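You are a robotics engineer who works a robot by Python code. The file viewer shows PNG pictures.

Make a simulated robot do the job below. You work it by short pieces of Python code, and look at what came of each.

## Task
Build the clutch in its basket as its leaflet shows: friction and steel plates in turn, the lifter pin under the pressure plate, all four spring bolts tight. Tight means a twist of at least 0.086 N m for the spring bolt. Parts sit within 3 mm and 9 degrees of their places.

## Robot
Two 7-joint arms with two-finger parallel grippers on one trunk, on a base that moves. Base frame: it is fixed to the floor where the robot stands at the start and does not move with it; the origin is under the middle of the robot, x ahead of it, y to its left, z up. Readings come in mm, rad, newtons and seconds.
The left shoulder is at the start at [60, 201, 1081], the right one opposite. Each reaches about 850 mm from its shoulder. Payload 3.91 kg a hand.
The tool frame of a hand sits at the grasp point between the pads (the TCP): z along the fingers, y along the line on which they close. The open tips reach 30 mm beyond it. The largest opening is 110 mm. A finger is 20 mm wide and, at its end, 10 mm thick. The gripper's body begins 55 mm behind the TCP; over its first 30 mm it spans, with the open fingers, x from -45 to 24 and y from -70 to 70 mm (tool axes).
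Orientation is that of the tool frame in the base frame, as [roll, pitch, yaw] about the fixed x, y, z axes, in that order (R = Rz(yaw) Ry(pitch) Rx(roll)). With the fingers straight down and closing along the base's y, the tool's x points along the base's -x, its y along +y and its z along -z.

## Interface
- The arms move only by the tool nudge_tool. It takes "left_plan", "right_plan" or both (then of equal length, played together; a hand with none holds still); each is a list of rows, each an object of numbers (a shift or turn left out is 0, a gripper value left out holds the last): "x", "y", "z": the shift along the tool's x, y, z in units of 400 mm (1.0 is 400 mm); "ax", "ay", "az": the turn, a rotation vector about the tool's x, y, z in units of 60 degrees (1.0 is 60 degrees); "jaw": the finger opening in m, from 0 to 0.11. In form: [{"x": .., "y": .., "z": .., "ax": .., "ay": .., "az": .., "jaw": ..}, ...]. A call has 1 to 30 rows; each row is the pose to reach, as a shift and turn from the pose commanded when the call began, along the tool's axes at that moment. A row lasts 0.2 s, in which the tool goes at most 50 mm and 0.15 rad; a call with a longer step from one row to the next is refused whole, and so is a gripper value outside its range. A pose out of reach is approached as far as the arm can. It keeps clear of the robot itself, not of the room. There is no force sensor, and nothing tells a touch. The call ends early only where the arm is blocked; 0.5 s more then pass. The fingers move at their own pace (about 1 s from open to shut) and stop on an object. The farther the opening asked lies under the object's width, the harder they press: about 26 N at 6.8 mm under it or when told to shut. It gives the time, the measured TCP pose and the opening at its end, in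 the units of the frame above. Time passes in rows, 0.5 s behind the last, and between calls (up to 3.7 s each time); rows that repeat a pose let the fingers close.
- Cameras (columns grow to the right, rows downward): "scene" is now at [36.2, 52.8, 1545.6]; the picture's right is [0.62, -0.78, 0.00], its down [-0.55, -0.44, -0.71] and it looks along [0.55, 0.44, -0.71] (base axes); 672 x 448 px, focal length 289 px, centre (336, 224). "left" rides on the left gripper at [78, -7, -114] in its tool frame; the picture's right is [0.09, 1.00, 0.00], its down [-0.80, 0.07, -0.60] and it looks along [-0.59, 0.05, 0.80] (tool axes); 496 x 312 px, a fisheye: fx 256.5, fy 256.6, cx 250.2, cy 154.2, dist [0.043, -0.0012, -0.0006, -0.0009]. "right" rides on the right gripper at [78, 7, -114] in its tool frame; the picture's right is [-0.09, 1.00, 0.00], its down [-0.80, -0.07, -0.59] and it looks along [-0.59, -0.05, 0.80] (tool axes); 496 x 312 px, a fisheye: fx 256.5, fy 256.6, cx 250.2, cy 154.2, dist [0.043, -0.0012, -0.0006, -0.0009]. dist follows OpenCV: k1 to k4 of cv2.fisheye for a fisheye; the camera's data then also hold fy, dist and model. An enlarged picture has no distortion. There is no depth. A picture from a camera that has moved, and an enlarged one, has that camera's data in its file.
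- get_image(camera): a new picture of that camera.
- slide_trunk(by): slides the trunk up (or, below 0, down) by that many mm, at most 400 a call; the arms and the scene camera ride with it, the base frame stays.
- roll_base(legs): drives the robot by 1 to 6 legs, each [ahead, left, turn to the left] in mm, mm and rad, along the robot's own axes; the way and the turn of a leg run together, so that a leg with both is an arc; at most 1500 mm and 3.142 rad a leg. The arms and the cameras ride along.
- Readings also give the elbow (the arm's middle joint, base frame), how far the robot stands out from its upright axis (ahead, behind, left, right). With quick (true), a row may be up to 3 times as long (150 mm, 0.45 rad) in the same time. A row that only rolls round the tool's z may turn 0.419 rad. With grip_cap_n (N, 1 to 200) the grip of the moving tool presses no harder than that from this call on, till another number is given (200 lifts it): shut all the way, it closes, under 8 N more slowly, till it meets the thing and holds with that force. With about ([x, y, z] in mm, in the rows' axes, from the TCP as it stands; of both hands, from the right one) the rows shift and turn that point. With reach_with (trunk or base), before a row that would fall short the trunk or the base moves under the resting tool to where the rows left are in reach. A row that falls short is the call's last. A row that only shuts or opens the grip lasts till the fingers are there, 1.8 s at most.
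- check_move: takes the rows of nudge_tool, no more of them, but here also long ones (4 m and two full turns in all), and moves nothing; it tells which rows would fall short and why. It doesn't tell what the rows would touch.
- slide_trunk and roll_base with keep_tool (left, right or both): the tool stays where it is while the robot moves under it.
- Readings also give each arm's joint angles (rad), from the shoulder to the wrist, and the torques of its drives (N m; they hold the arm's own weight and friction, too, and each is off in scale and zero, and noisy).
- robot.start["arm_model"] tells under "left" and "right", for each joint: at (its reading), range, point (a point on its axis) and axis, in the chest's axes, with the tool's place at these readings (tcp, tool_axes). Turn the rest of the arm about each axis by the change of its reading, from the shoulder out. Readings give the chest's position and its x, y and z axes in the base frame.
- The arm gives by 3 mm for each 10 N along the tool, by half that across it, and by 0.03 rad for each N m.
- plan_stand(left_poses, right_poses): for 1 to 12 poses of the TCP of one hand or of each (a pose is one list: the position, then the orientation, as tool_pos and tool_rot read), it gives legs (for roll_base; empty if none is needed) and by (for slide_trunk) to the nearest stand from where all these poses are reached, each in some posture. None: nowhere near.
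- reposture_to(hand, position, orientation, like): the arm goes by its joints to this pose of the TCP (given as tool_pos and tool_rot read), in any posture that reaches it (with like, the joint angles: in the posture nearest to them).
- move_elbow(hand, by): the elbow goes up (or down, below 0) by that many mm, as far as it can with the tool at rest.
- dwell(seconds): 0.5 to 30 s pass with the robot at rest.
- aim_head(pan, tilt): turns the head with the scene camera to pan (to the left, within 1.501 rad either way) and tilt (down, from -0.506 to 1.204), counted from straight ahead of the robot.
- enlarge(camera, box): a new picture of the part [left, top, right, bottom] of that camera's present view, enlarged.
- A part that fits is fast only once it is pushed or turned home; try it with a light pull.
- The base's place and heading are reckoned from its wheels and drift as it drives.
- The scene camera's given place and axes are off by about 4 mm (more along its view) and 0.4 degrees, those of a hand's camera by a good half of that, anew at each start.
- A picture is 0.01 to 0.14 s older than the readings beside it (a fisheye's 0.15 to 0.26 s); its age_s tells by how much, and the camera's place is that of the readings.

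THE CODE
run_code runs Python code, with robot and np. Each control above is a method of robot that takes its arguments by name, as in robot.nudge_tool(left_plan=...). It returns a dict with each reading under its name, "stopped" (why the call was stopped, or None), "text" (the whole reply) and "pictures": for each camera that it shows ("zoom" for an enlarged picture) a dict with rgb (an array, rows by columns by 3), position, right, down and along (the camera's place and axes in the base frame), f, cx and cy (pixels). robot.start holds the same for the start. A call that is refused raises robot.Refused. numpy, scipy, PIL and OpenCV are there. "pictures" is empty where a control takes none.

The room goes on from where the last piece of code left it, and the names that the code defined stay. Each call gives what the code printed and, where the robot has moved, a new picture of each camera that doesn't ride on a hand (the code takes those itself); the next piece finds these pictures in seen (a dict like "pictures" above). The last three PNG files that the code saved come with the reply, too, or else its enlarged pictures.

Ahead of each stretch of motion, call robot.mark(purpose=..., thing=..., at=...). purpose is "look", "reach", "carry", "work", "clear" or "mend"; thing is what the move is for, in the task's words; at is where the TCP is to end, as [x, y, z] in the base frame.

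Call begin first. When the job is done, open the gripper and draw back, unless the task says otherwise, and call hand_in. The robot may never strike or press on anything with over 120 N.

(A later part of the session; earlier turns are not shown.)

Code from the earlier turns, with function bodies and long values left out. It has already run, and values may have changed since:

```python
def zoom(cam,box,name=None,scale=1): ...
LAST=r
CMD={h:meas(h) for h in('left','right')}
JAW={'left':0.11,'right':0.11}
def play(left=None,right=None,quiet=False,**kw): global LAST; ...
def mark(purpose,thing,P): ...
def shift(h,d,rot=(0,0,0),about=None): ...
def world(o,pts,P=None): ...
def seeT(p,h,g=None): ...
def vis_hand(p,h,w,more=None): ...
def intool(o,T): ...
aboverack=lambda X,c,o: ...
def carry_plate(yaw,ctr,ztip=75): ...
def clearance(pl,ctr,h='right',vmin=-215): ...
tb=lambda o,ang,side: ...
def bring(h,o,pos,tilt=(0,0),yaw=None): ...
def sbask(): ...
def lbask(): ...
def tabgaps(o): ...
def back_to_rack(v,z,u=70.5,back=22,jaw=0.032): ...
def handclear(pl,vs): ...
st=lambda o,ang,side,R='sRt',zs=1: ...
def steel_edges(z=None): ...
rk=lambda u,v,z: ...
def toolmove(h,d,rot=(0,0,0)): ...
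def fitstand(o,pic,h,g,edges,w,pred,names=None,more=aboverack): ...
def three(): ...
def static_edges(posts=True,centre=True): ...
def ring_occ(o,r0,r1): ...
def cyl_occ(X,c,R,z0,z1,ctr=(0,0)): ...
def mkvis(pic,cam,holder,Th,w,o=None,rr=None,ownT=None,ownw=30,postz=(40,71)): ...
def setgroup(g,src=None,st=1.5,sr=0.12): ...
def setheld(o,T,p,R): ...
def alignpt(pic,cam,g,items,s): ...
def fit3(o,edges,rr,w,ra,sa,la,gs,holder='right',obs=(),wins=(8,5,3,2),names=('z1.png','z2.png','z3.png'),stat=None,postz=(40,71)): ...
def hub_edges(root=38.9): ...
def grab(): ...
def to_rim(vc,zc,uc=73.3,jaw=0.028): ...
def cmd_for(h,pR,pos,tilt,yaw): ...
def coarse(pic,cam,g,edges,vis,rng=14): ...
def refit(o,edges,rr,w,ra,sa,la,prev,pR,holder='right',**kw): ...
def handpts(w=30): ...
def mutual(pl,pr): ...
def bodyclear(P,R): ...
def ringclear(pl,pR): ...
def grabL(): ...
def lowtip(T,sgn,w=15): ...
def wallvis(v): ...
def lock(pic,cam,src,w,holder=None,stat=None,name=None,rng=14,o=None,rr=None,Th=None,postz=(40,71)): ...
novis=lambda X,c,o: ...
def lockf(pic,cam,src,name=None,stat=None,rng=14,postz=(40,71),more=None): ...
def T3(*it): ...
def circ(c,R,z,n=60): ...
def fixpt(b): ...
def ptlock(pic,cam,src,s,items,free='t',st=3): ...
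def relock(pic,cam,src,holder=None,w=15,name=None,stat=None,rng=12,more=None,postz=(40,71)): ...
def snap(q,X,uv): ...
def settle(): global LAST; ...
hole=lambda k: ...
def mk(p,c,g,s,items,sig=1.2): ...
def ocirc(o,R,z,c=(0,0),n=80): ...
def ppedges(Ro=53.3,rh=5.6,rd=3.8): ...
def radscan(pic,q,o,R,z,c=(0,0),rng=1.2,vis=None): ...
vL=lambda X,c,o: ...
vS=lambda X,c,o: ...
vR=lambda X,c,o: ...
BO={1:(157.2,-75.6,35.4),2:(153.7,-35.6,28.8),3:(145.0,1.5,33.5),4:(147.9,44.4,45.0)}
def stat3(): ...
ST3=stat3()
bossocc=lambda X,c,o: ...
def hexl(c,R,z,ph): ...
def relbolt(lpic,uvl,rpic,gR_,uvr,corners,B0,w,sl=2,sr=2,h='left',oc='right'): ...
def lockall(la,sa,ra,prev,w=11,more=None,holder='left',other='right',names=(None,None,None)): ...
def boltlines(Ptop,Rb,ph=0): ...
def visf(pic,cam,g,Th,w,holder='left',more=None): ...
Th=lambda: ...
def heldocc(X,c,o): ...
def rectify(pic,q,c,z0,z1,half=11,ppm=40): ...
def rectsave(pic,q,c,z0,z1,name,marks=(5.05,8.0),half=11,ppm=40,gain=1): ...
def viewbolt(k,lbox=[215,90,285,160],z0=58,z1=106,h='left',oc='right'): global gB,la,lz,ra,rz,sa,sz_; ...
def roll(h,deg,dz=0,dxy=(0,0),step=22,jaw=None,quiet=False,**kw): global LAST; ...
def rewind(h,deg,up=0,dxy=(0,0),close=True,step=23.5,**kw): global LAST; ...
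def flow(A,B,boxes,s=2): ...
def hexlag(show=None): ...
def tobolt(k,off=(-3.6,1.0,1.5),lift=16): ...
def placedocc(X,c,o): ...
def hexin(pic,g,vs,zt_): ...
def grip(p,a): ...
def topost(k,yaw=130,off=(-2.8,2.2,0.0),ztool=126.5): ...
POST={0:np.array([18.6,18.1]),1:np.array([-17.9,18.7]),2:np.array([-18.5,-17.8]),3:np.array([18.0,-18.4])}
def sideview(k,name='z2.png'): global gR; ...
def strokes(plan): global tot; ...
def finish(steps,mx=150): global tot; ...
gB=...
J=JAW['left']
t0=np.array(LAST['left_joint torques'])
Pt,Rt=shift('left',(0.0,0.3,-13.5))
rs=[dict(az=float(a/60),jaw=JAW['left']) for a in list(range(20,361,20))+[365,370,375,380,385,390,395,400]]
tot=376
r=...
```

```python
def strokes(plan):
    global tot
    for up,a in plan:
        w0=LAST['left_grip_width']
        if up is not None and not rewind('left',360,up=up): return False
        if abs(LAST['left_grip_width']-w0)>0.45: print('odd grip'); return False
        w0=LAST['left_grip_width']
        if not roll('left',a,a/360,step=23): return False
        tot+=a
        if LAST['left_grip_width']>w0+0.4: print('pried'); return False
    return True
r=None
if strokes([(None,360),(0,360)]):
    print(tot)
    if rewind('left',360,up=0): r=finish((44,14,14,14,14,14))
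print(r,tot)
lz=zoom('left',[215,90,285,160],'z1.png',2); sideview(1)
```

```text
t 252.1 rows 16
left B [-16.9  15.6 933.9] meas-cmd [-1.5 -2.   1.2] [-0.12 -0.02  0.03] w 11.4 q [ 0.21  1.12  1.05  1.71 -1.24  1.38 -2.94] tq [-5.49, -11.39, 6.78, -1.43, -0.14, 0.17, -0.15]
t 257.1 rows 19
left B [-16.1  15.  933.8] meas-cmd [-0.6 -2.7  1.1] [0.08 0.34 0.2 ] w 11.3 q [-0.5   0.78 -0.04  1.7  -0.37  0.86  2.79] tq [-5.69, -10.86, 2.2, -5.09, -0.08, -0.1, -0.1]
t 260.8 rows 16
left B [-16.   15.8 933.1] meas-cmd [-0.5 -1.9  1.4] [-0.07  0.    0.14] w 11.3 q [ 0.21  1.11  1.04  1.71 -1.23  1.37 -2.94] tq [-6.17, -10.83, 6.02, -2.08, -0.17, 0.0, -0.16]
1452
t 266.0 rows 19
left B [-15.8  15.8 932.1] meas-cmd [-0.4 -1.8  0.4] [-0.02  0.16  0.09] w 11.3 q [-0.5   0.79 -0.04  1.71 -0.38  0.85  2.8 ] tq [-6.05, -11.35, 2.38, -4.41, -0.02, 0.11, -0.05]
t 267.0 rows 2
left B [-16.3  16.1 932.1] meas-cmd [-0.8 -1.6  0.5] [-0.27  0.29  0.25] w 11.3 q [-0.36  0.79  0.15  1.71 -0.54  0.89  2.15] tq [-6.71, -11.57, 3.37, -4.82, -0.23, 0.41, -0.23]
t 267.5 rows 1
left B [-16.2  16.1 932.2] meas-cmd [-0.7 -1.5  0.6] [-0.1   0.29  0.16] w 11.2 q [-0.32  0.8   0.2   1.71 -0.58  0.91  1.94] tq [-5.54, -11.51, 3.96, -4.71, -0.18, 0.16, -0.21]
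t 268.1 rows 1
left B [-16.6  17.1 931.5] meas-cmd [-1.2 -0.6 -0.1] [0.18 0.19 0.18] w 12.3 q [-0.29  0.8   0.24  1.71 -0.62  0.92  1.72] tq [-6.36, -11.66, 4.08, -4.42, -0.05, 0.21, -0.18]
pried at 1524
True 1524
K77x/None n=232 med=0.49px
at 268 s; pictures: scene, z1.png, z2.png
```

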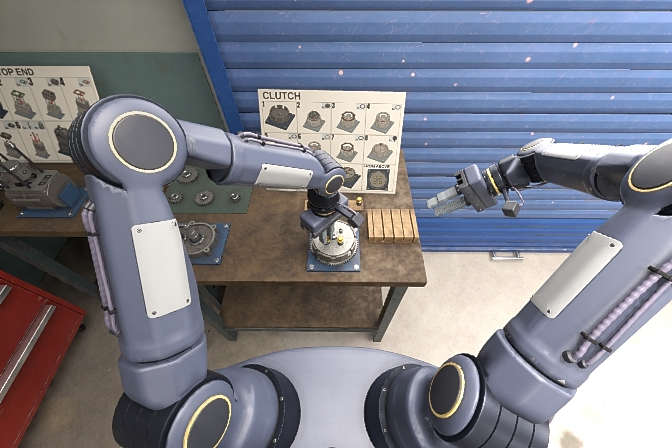

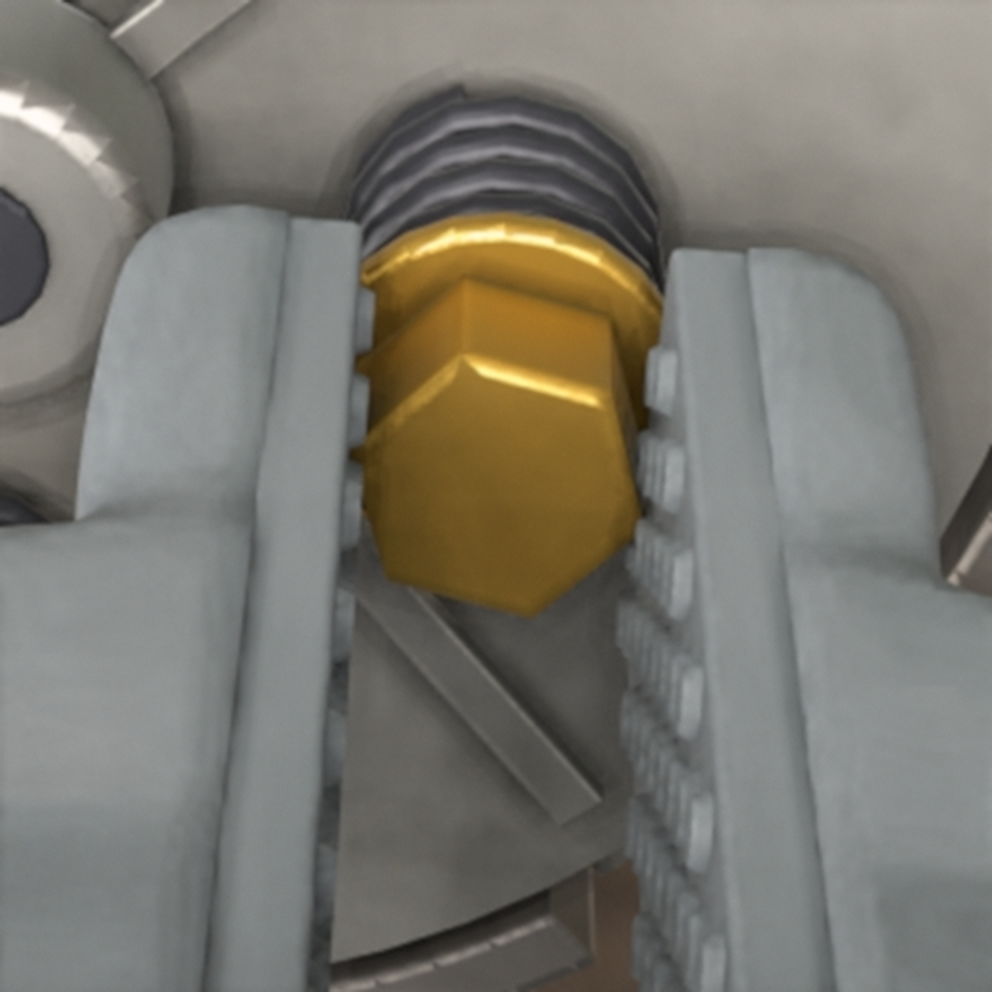

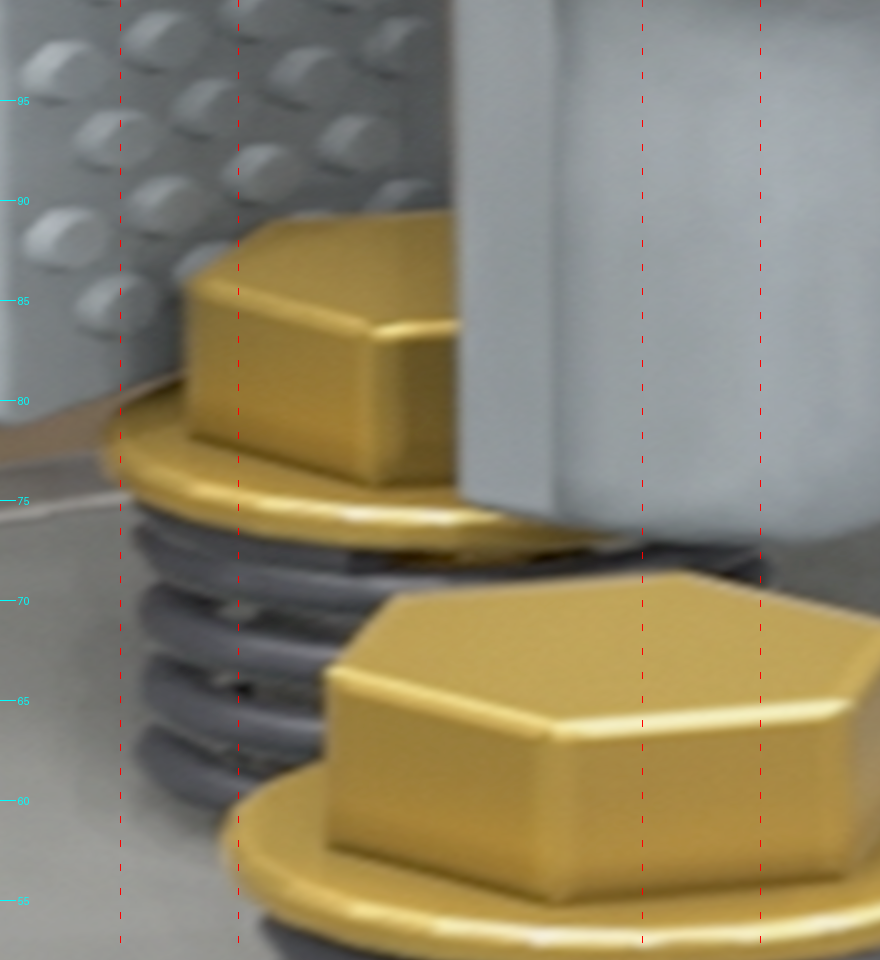

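```python
PLACED=[0,2,1]
tobolt(1,off=(-2.2,2.2,0.6))
la=zoom('left',[200,45,330,175],'z1.png',2); ra=zoom('right',[235,0,345,85],'z3.png',2); rz=zoom('right',[252,108,292,148],'z2.png',2)
```

```text
yaw 46 [[-15.0, 18.0, 90.0], [-11.0, 16.0, 99.0], [12.0, 3.0, 103.0], [36.0, -10.0, 104.0], [59.0, -23.0, 101.0], [83.0, -35.0, 96.0], [106.0, -48.0, 89.0], [126.0, -59.0, 80.0], [143.0, -68.0, 65.0], [154.0, -75.0, 48.0], [159.0, -78.0, 40.0]]
left 11 every row is in reach
t 271.5 rows 11 chest [71.1, 413.5, 1079.9]
left B [160.2 -81.3 894.2] meas-cmd [ 0.8 -3.5  1.4] [ 0.2   0.28 -0.18] w 21.3 q [-0.44  1.43  0.08  0.56 -0.41  1.34  2.23] tq [-8.16, -17.27, 1.7, -5.76, -0.06, -0.06, -0.09]
at 272 s; pictures: scene, z1.png, z3.png, z2.png
```

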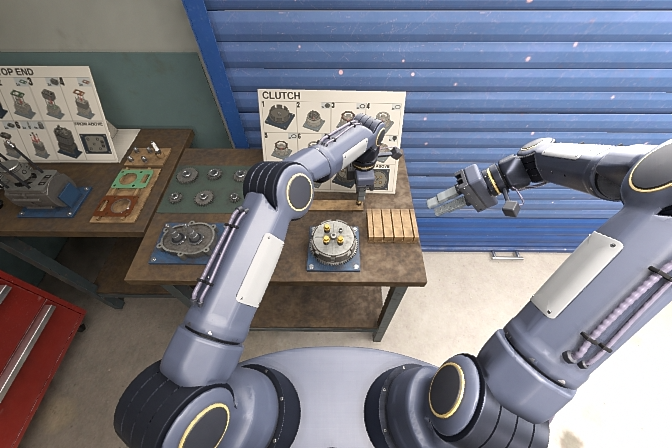

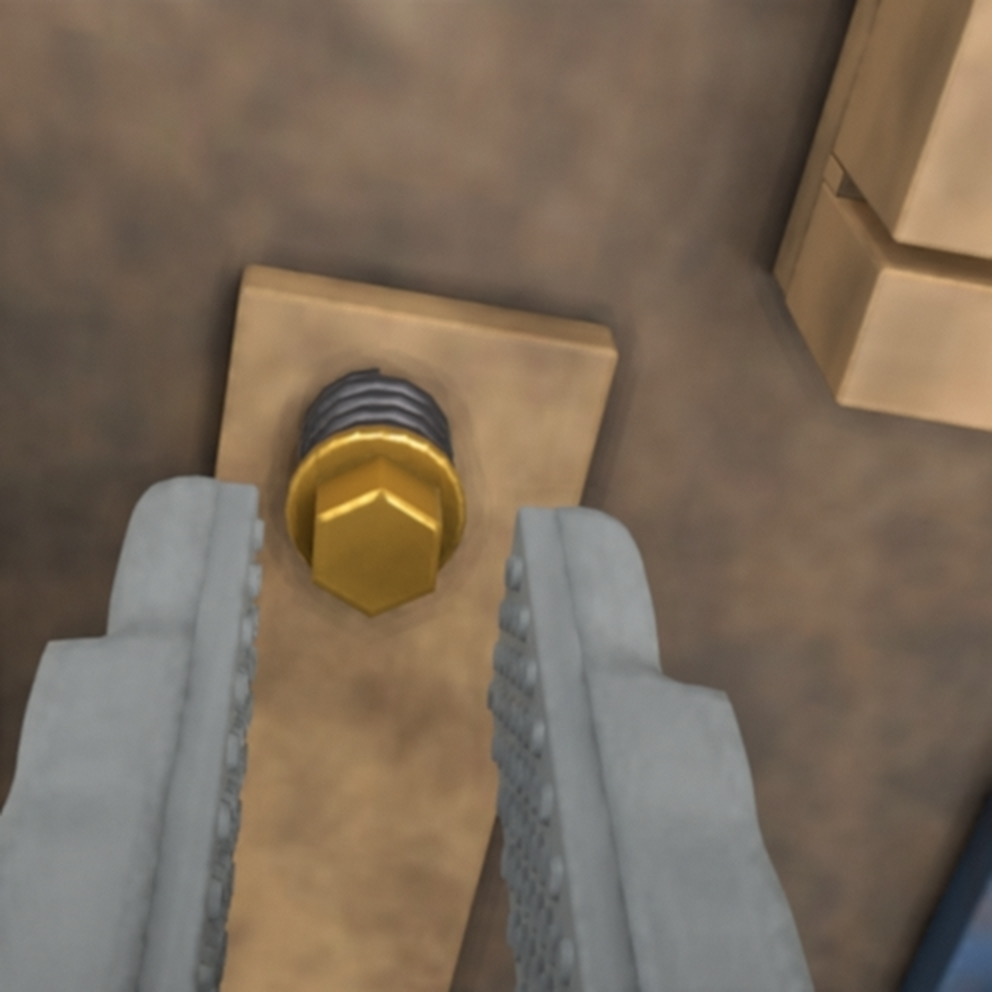

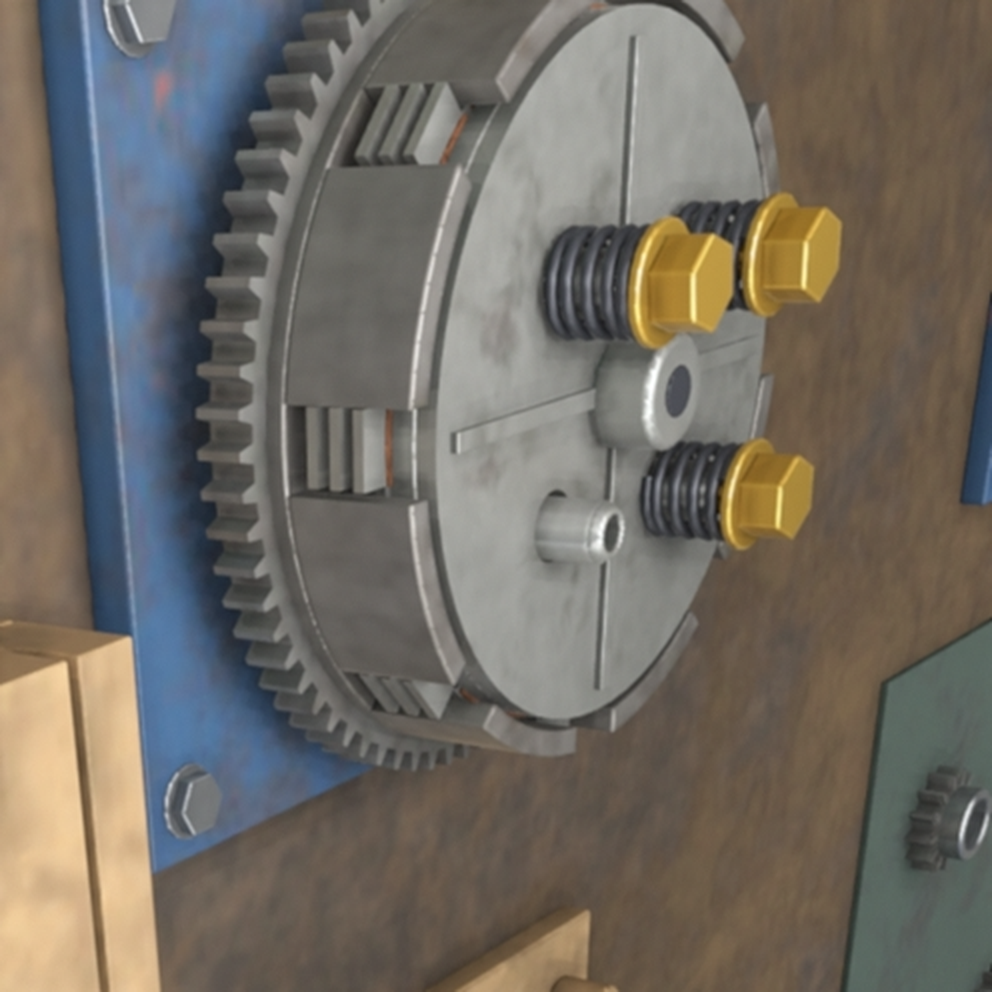

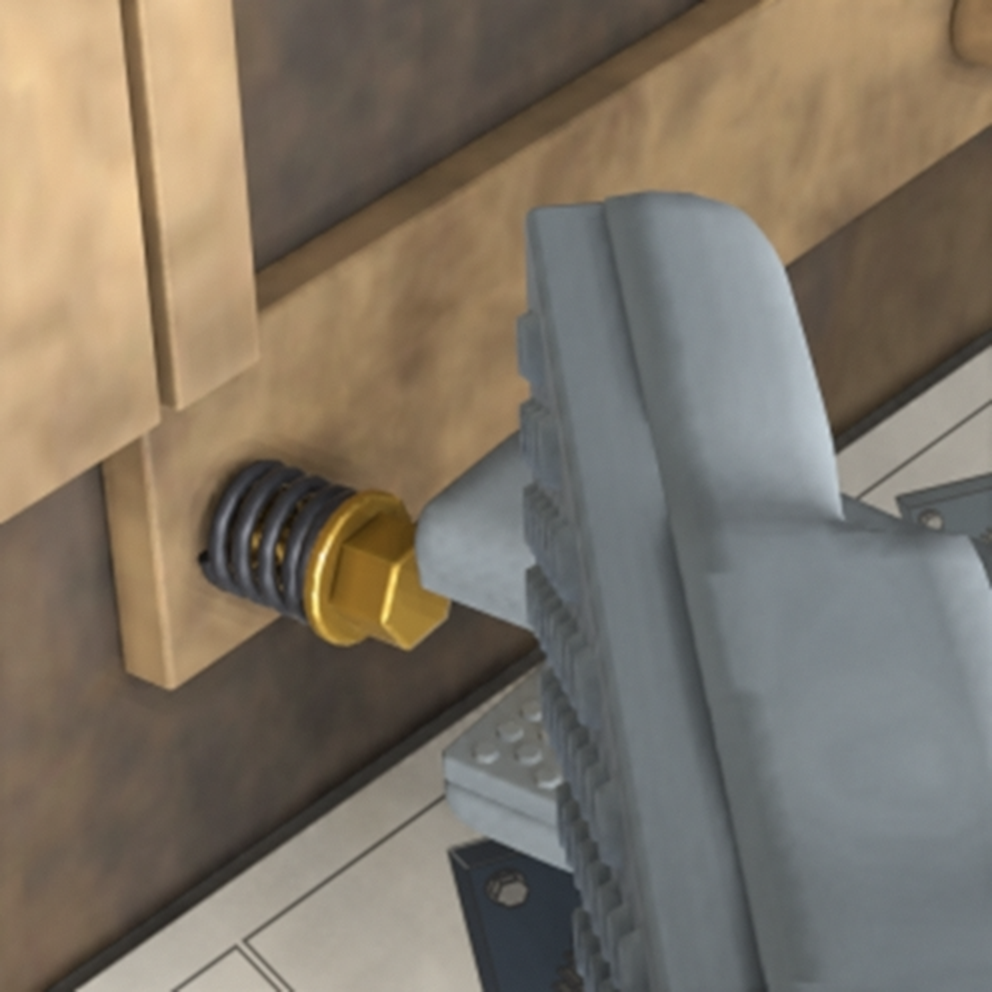

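```python
gR=lockf(ra,'right',gB[2],stat=ST3,postz=(60,71),more=placedocc)
vs=[(382,489),(441,528),(434,589),(372,617),(312,581),(317,520)]
p,g=relbolt(la,np.mean(vs,0),rz,gR,(421,590),[((1,-1),(444,757)),((1,1),(422,587))],(*BO[1][:2],33),21.2)
c,a=hexin(la,g,vs,p[2]); print(c,a)
if np.hypot(c[0],c[1])<3 and 35<p[2]<42: grip(c,a)
lz=zoom('left',[215,90,285,160],'z1.png',2); rz=zoom('right',[252,108,292,148],'z2.png',2)
```

```text
K78x/None n=238 med=0.50px

K79x 1 rms 0.92 max 1.2 at 0
K78x 3 rms 0.96 max 1.7 at 2
tool [157.34 -76.8   73.85] bolt [157.16 -75.15  33.22] in tool [-1.51 -0.1  40.64]
[-1.744 -0.03  40.636] -0.712876753744433
t 273.7 rows 4 chest [71.0, 413.6, 1079.9]
left B [159.4 -79.  878.9] meas-cmd [ 0.1 -3.   2. ] [0.1  0.1  0.03] w 11.0 q [-0.42  1.44  0.07  0.58 -0.4   1.3   2.25] tq [-8.69, -16.2, 1.82, -5.22, 0.02, -0.09, -0.05]
at 274 s; pictures: scene, z1.png, z2.png
```

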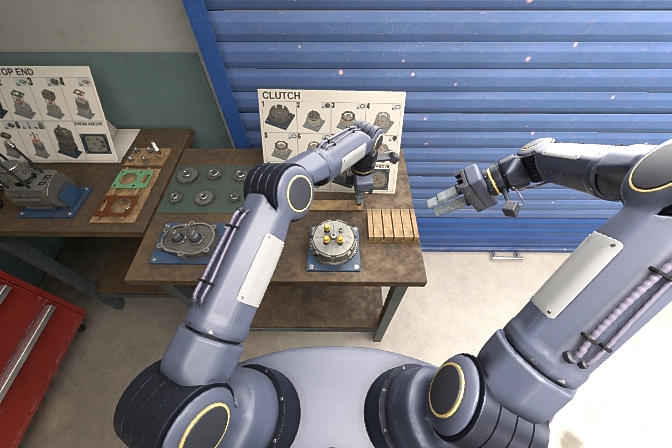

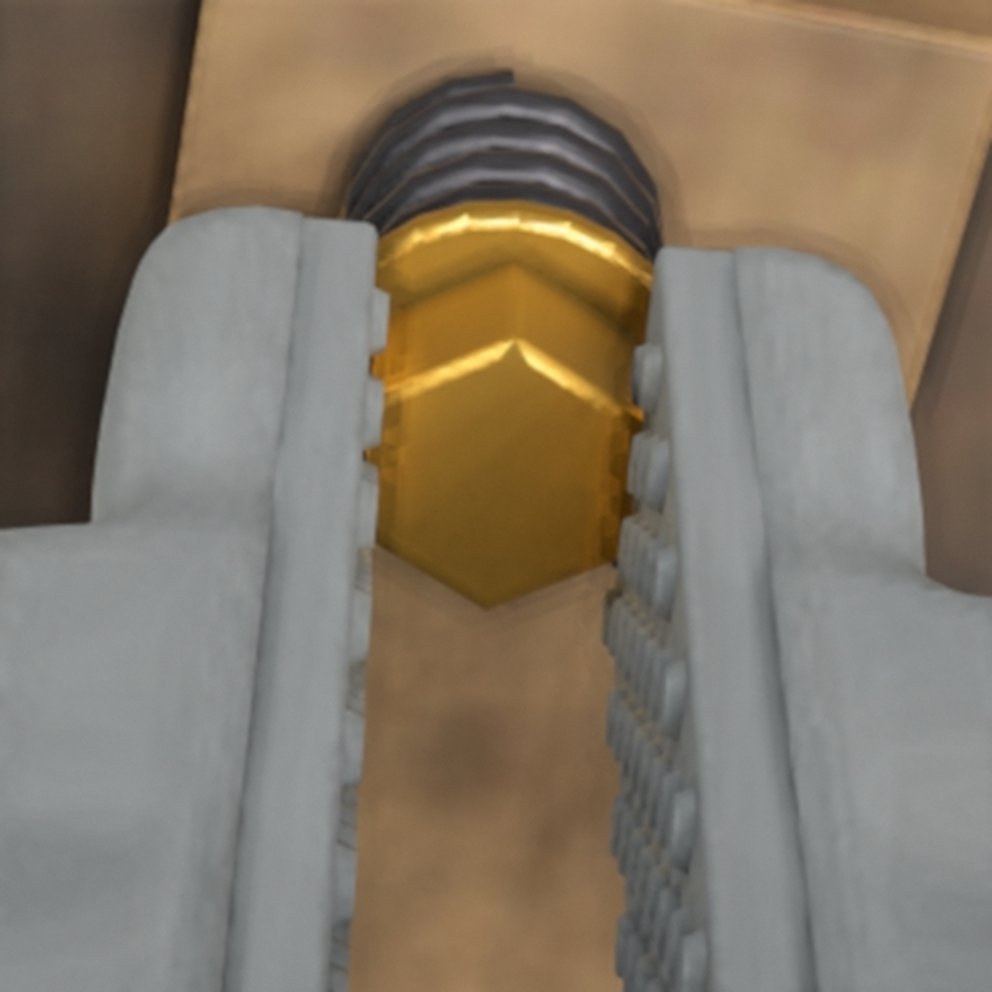

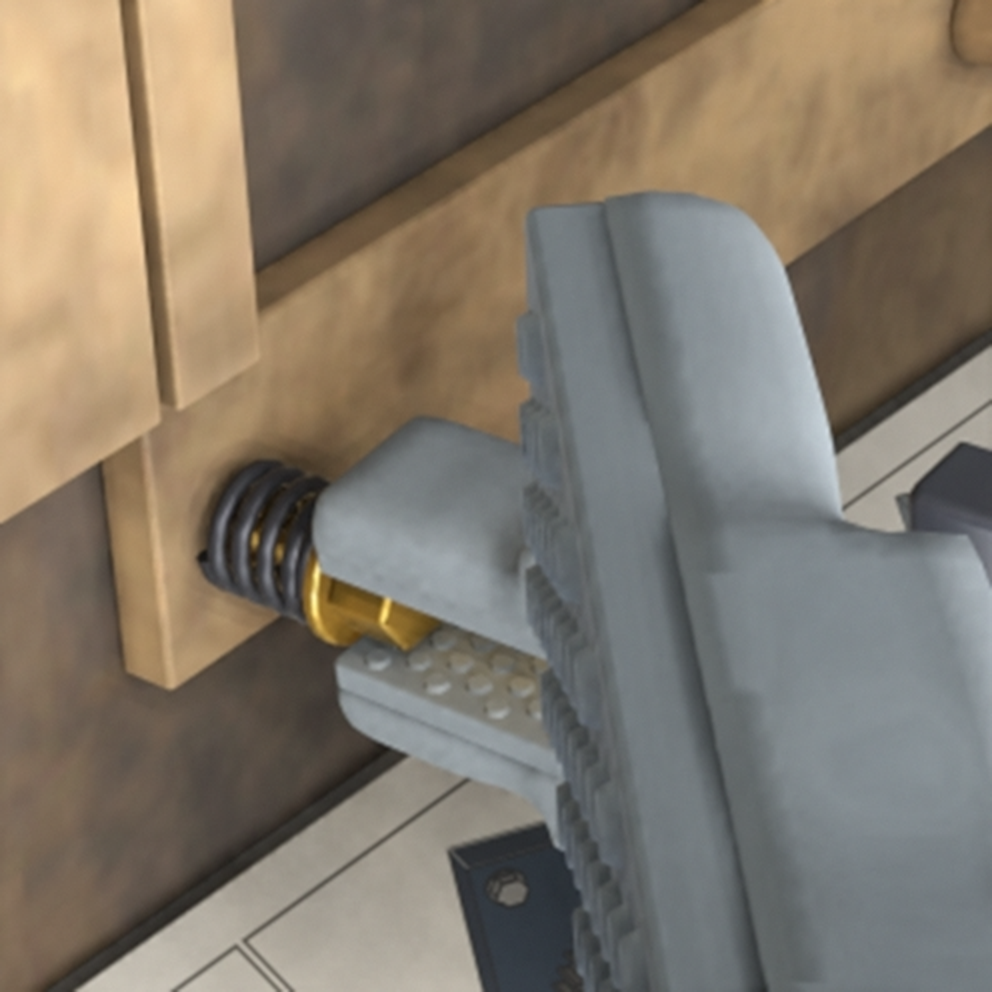

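```python
POST[3]=np.array([18.2,-18.5])
if topost(3,yaw=130,off=(-2.4,1.4,0.8),ztool=127.5):
    gB=('Lz',gB[1],gR); viewbolt(3,z0=55,z1=103)
```

```text
[[159.0, -76.0, 34.0], [159.0, -76.0, 52.0], [146.0, -71.0, 76.0], [130.0, -64.0, 93.0], [109.0, -56.0, 108.0], [85.0, -46.0, 116.0], [60.0, -36.0, 116.0], [36.0, -26.0, 115.0], [24.0, -21.0, 107.0], [21.0, -20.0, 97.0]]
every row is in reach
t 276.2 rows 10 chest [70.6, 413.6, 1080.2]
left B [ 20.2 -19.7 949.4] meas-cmd [-0.4  0.2  0.3] [ 0.1  -0.03  0.12] w 11.0 q [-0.61  0.88 -0.16  1.49 -0.22  0.96  2.9 ] tq [-5.89, -12.6, 1.66, -5.33, -0.1, 0.09, -0.11]
K80x/None n=213 med=0.27px

K81x/None n=256 med=0.42px

K82x/None n=209 med=0.47px

left [0.699 0.715]
scene [-0.016 -1.   ]
right [ 0.972 -0.236]
tool [ 18.86 -17.13 126.74] tip over post [0.66 1.4 ] tilt [-0.01  0.04]
at 277 s; pictures: scene, z1.png, z2.png, z3.png
```

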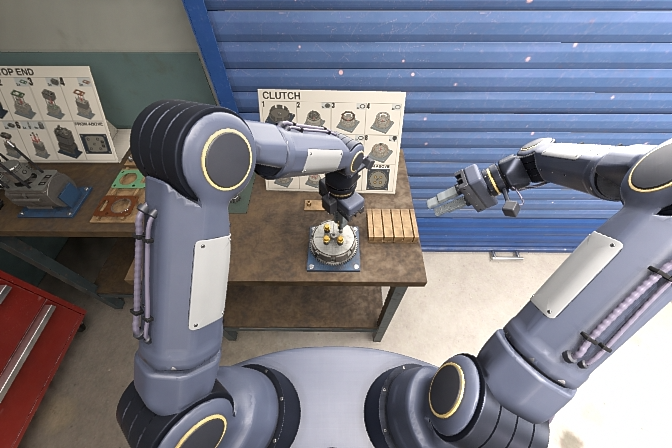

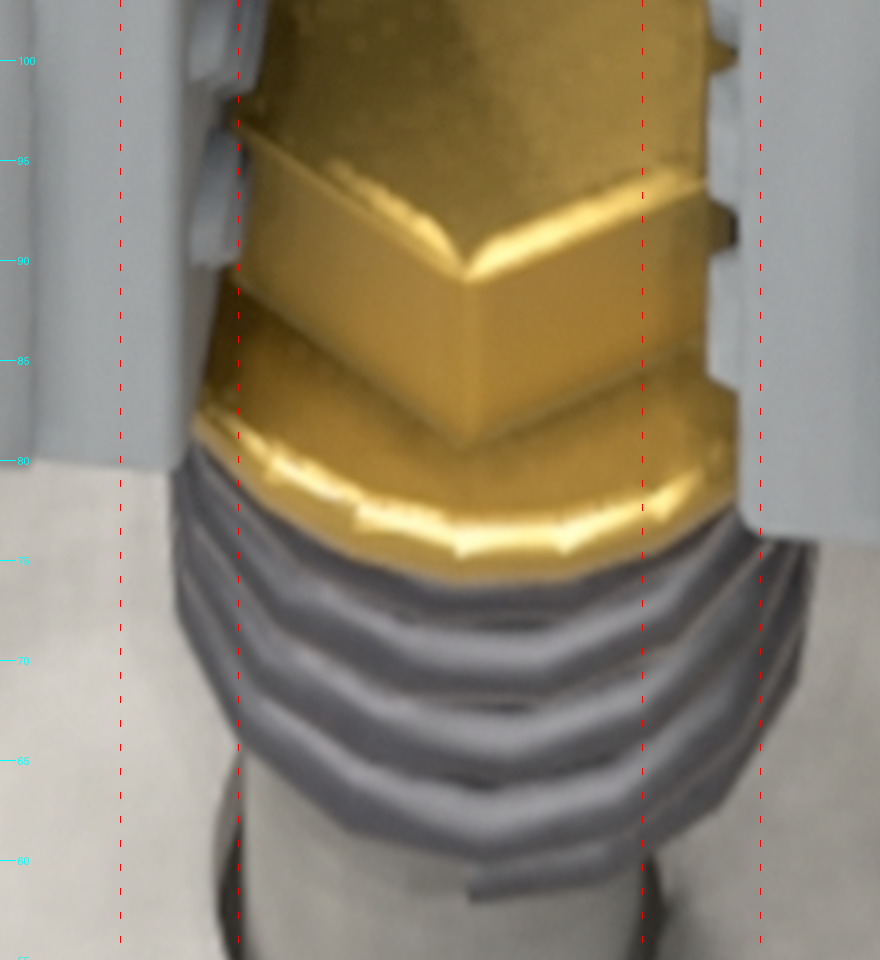

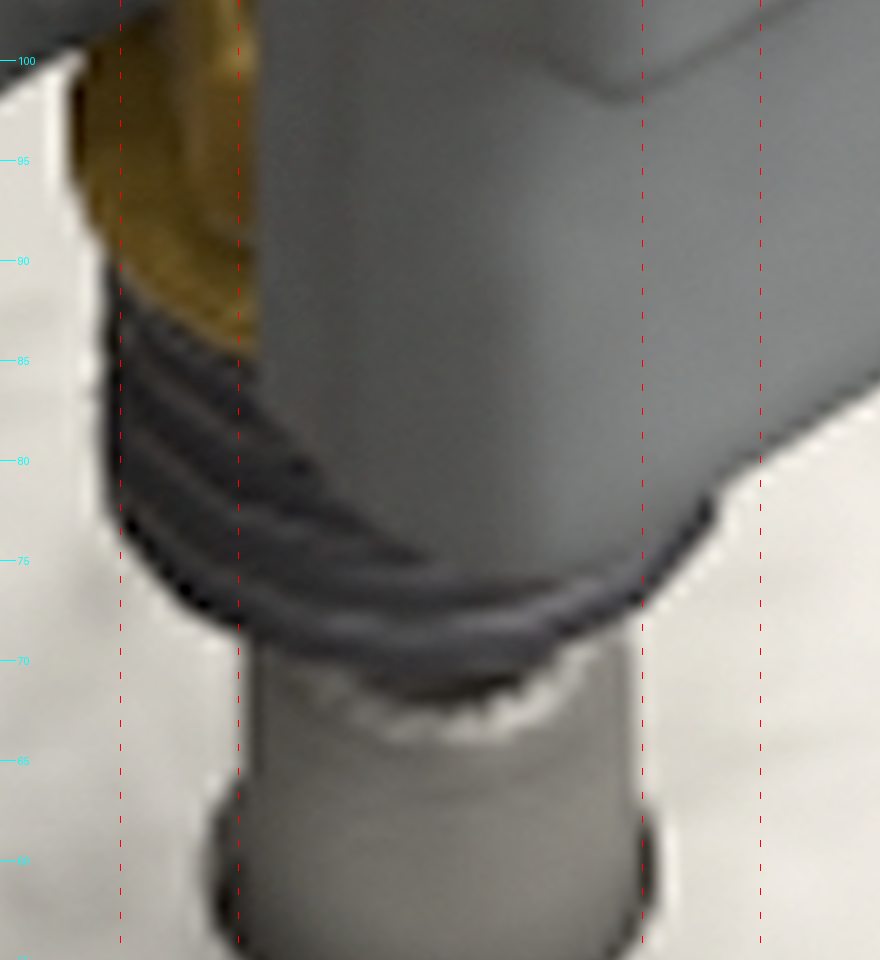

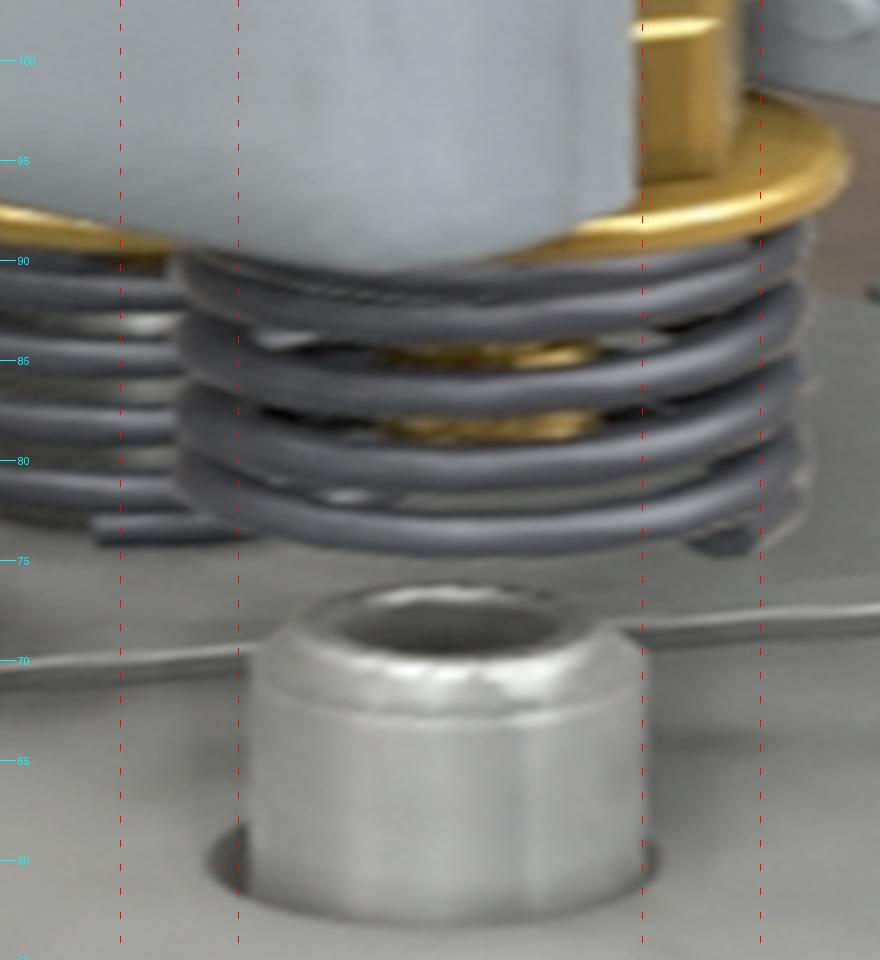

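```python
J=JAW['left']
Pt,Rt=shift('left',(-1.3,-0.6,-9.0))
play(left=[(Pt+[0,0,7],Rt,J),(Pt+[0,0,3],Rt,J),(Pt,Rt,J)]); settle()
viewbolt(3,z0=52,z1=100)
```

```text
t 277.6 rows 3 chest [70.5, 413.7, 1079.9]
left B [ 18.4 -21.1 940.6] meas-cmd [-0.9 -0.6  0.5] [ 0.26 -0.05  0.12] w 11.0 q [-0.67  0.9  -0.25  1.5  -0.14  0.93  2.85] tq [-6.39, -11.8, 1.33, -5.72, 0.05, -0.13, 0.0]
K83x/None n=225 med=0.26px

K84x/None n=252 med=0.50px

K85x/None n=186 med=0.42px

left [0.715 0.699]
scene [-0.016 -1.   ]
right [ 0.971 -0.239]
tool [ 17.46 -18.33 118.05] tip over post [-0.75  0.18] tilt [-0.01  0.01]
at 278 s; pictures: scene, z1.png, z2.png, z3.png
```

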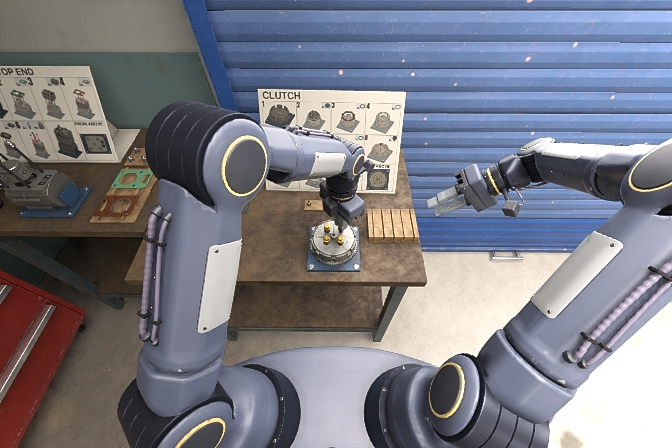

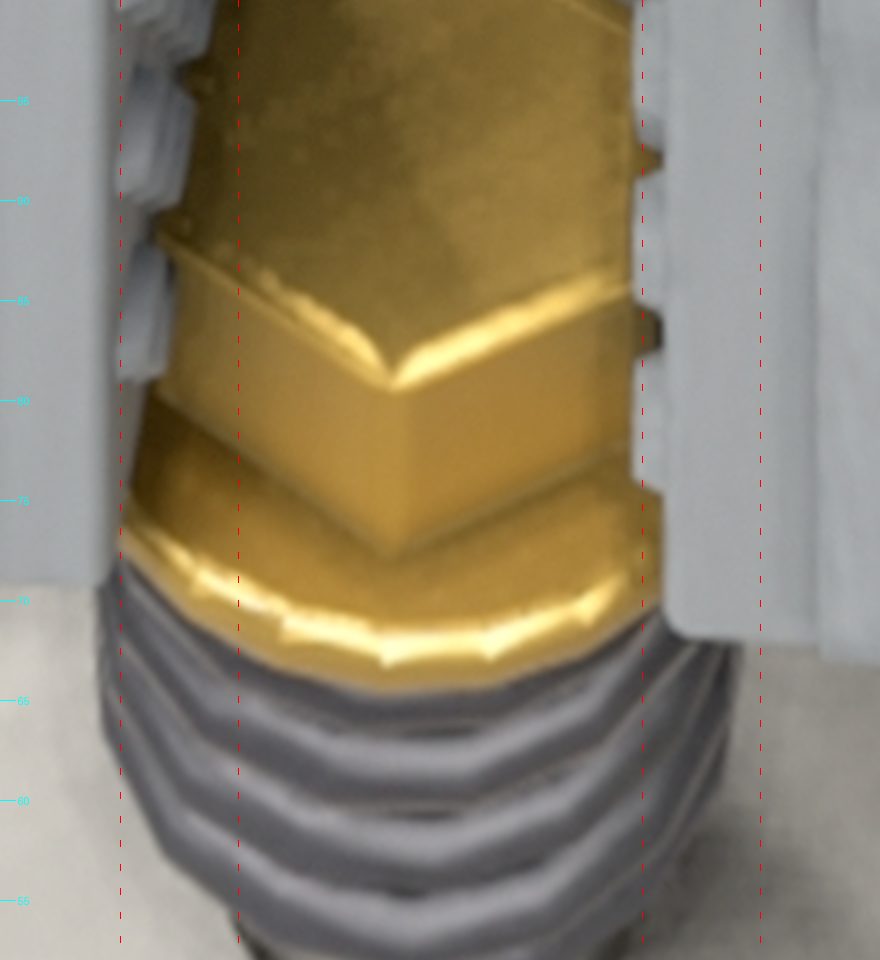

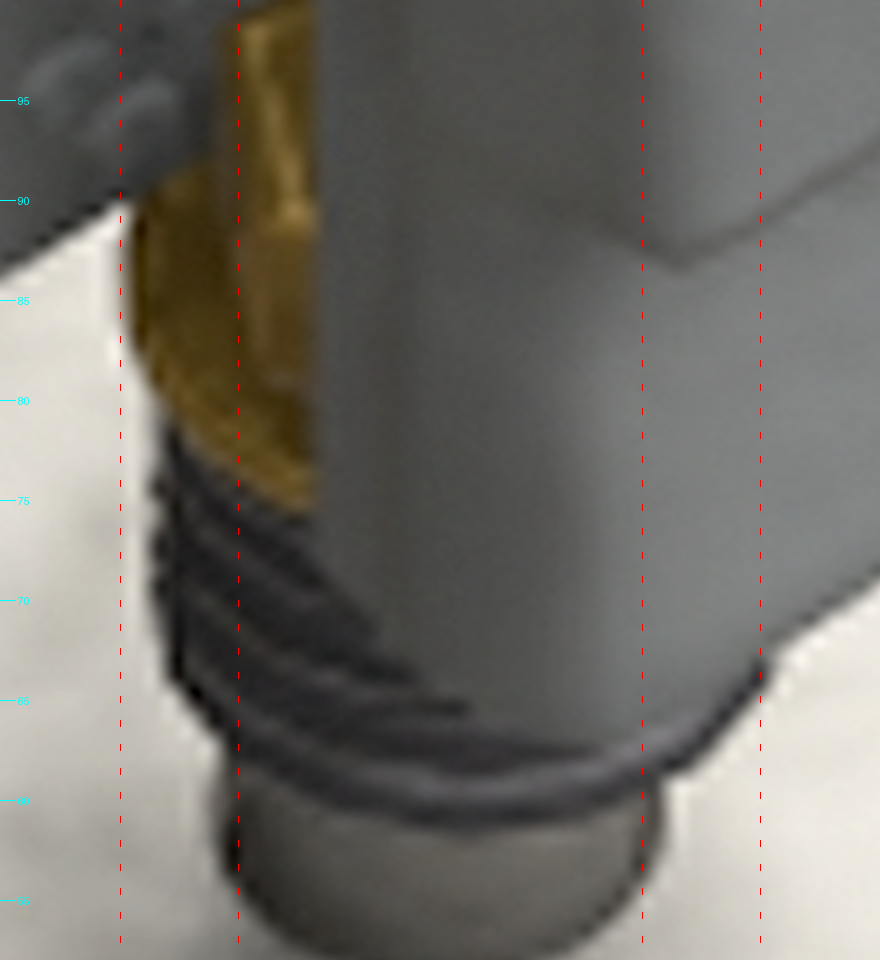

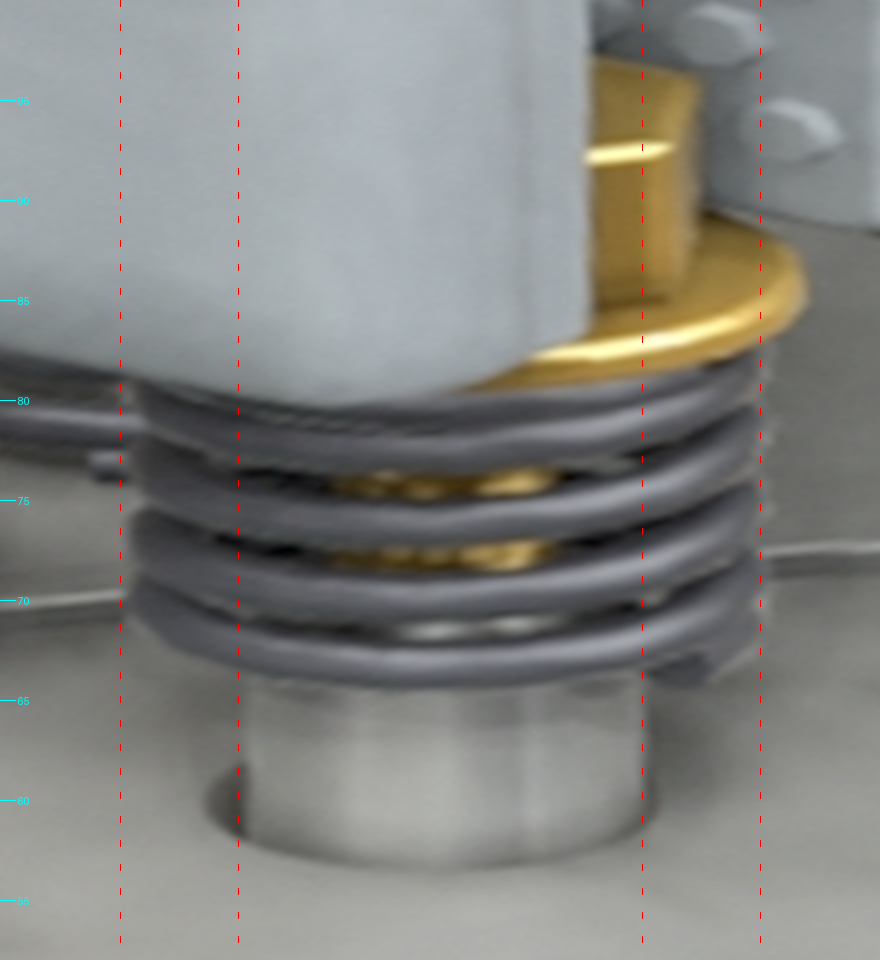

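```python
t0=np.array(LAST['left_joint torques'])
Pt,Rt=shift('left',(0.15,0.45,-6.1))
play(left=[(Pt+[0,0,4.5],Rt,J),(Pt+[0,0,2.2],Rt,J),(Pt,Rt,J)]); settle(); print((np.array(LAST['left_joint torques'])-t0).round(1))
viewbolt(3,z0=52,z1=100)
rs=[dict(az=float(a/60),jaw=JAW['left']) for a in list(range(20,361,20))+[365,370,375,380,385,390,395,400]]
print(robot.check_move(left_plan=rs)['text'])
```

```text
t 278.9 rows 3 chest [70.6, 413.8, 1082.1]
left B [ 18.4 -20.9 935.3] meas-cmd [-1.  -0.9  1.3] [ 0.26 -0.05  0.12] w 11.0 q [-0.7   0.92 -0.31  1.51 -0.08  0.91  2.81] tq [-6.96, -11.23, 1.3, -5.06, 0.14, 0.13, -0.03]
[-0.3  0.9 -0.2  0.4  0.2  0.1 -0. ]
K86x/None n=227 med=0.29px

K87x/None n=226 med=0.31px

K88x/None n=179 med=0.37px

left [0.71  0.704]
scene [-0.018 -1.   ]
right [ 0.971 -0.238]
tool [ 17.47 -17.61 113.49] tip over post [-0.89  1.01] tilt [-0.2   0.15]
left hand would fall short: row 22, 23, 24, 25, 26 (row 22: joint 7 at its end (1 is at the shoulder); short by 1.0 mm and 0.087 rad; another posture of the arm reaches the last pose; with reach_with the robot looks for a place from which the rows are in reach)
at 279 s; pictures: scene, z1.png, z2.png, z3.png
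```

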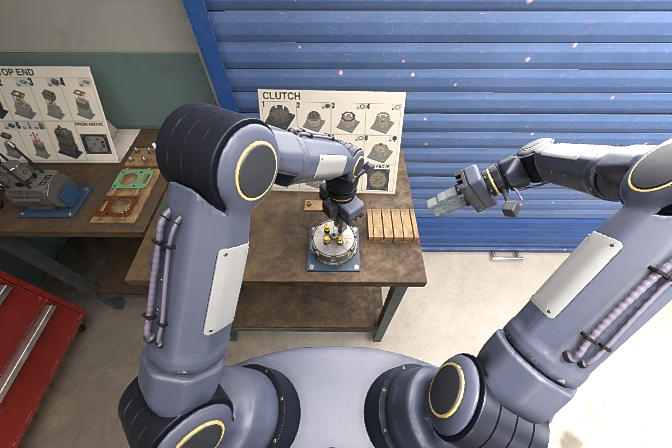

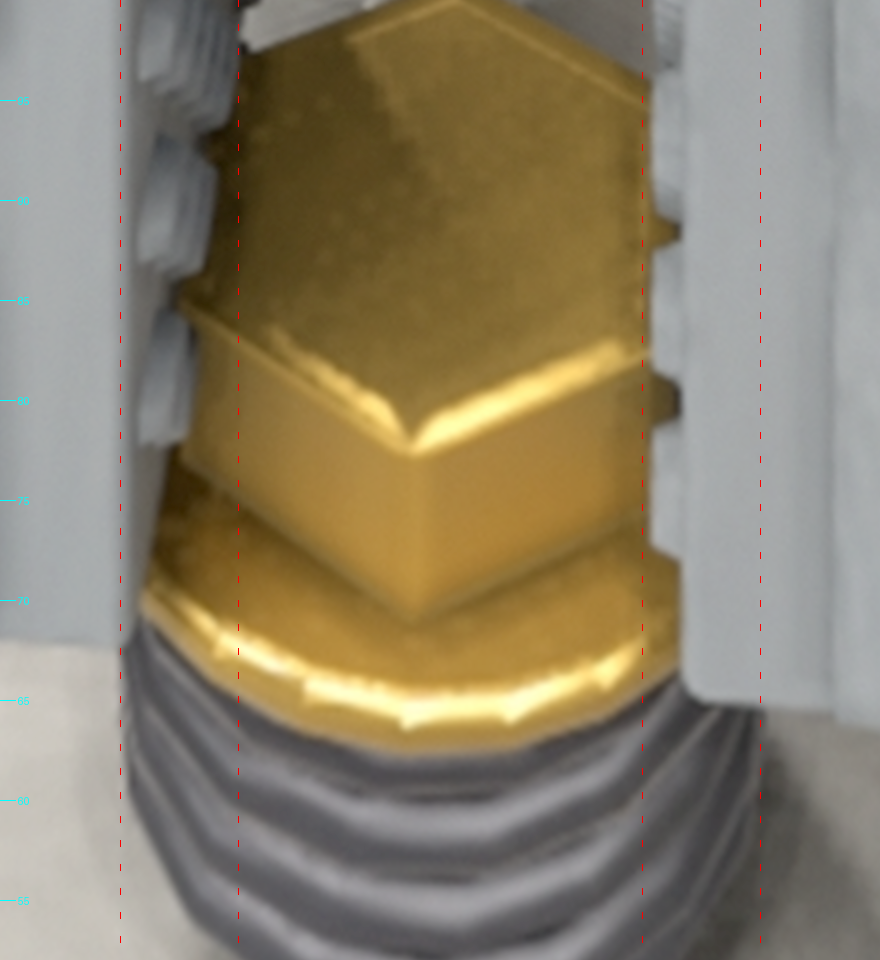

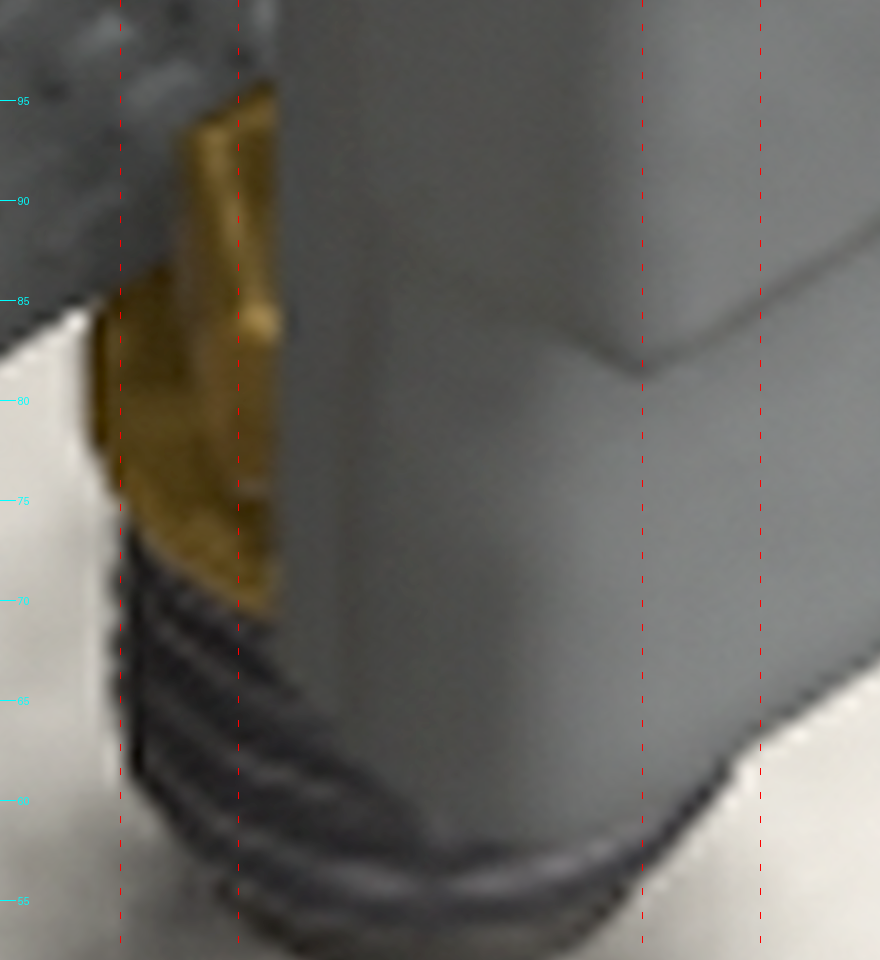

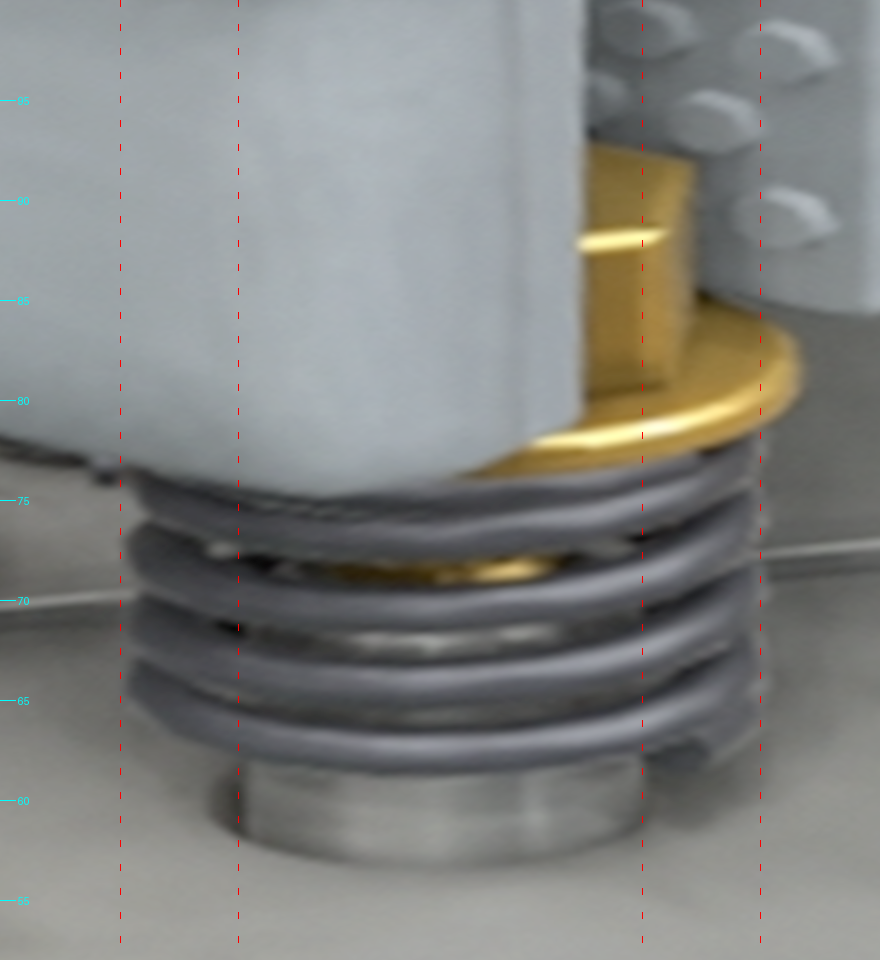

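```python
mark('work','spring bolt',CMD['left'][0])
roll('left',371,1.0,step=23); tot=371
lz=zoom('left',[215,90,285,160],'z1.png',2); sideview(3)
```

```text
t 283.1 rows 17
left B [ 18.5 -20.2 934.2] meas-cmd [-0.9 -0.2  1.2] [ 0.12 -0.1   0.12] w 11.0 q [ 0.05  1.15  0.94  1.5  -1.18  1.36 -3.  ] tq [-8.08, -11.94, 7.8, -1.87, 0.05, -0.85, -0.07]
K89x/None n=168 med=0.47px
at 283 s; pictures: scene, z1.png, z2.png
```

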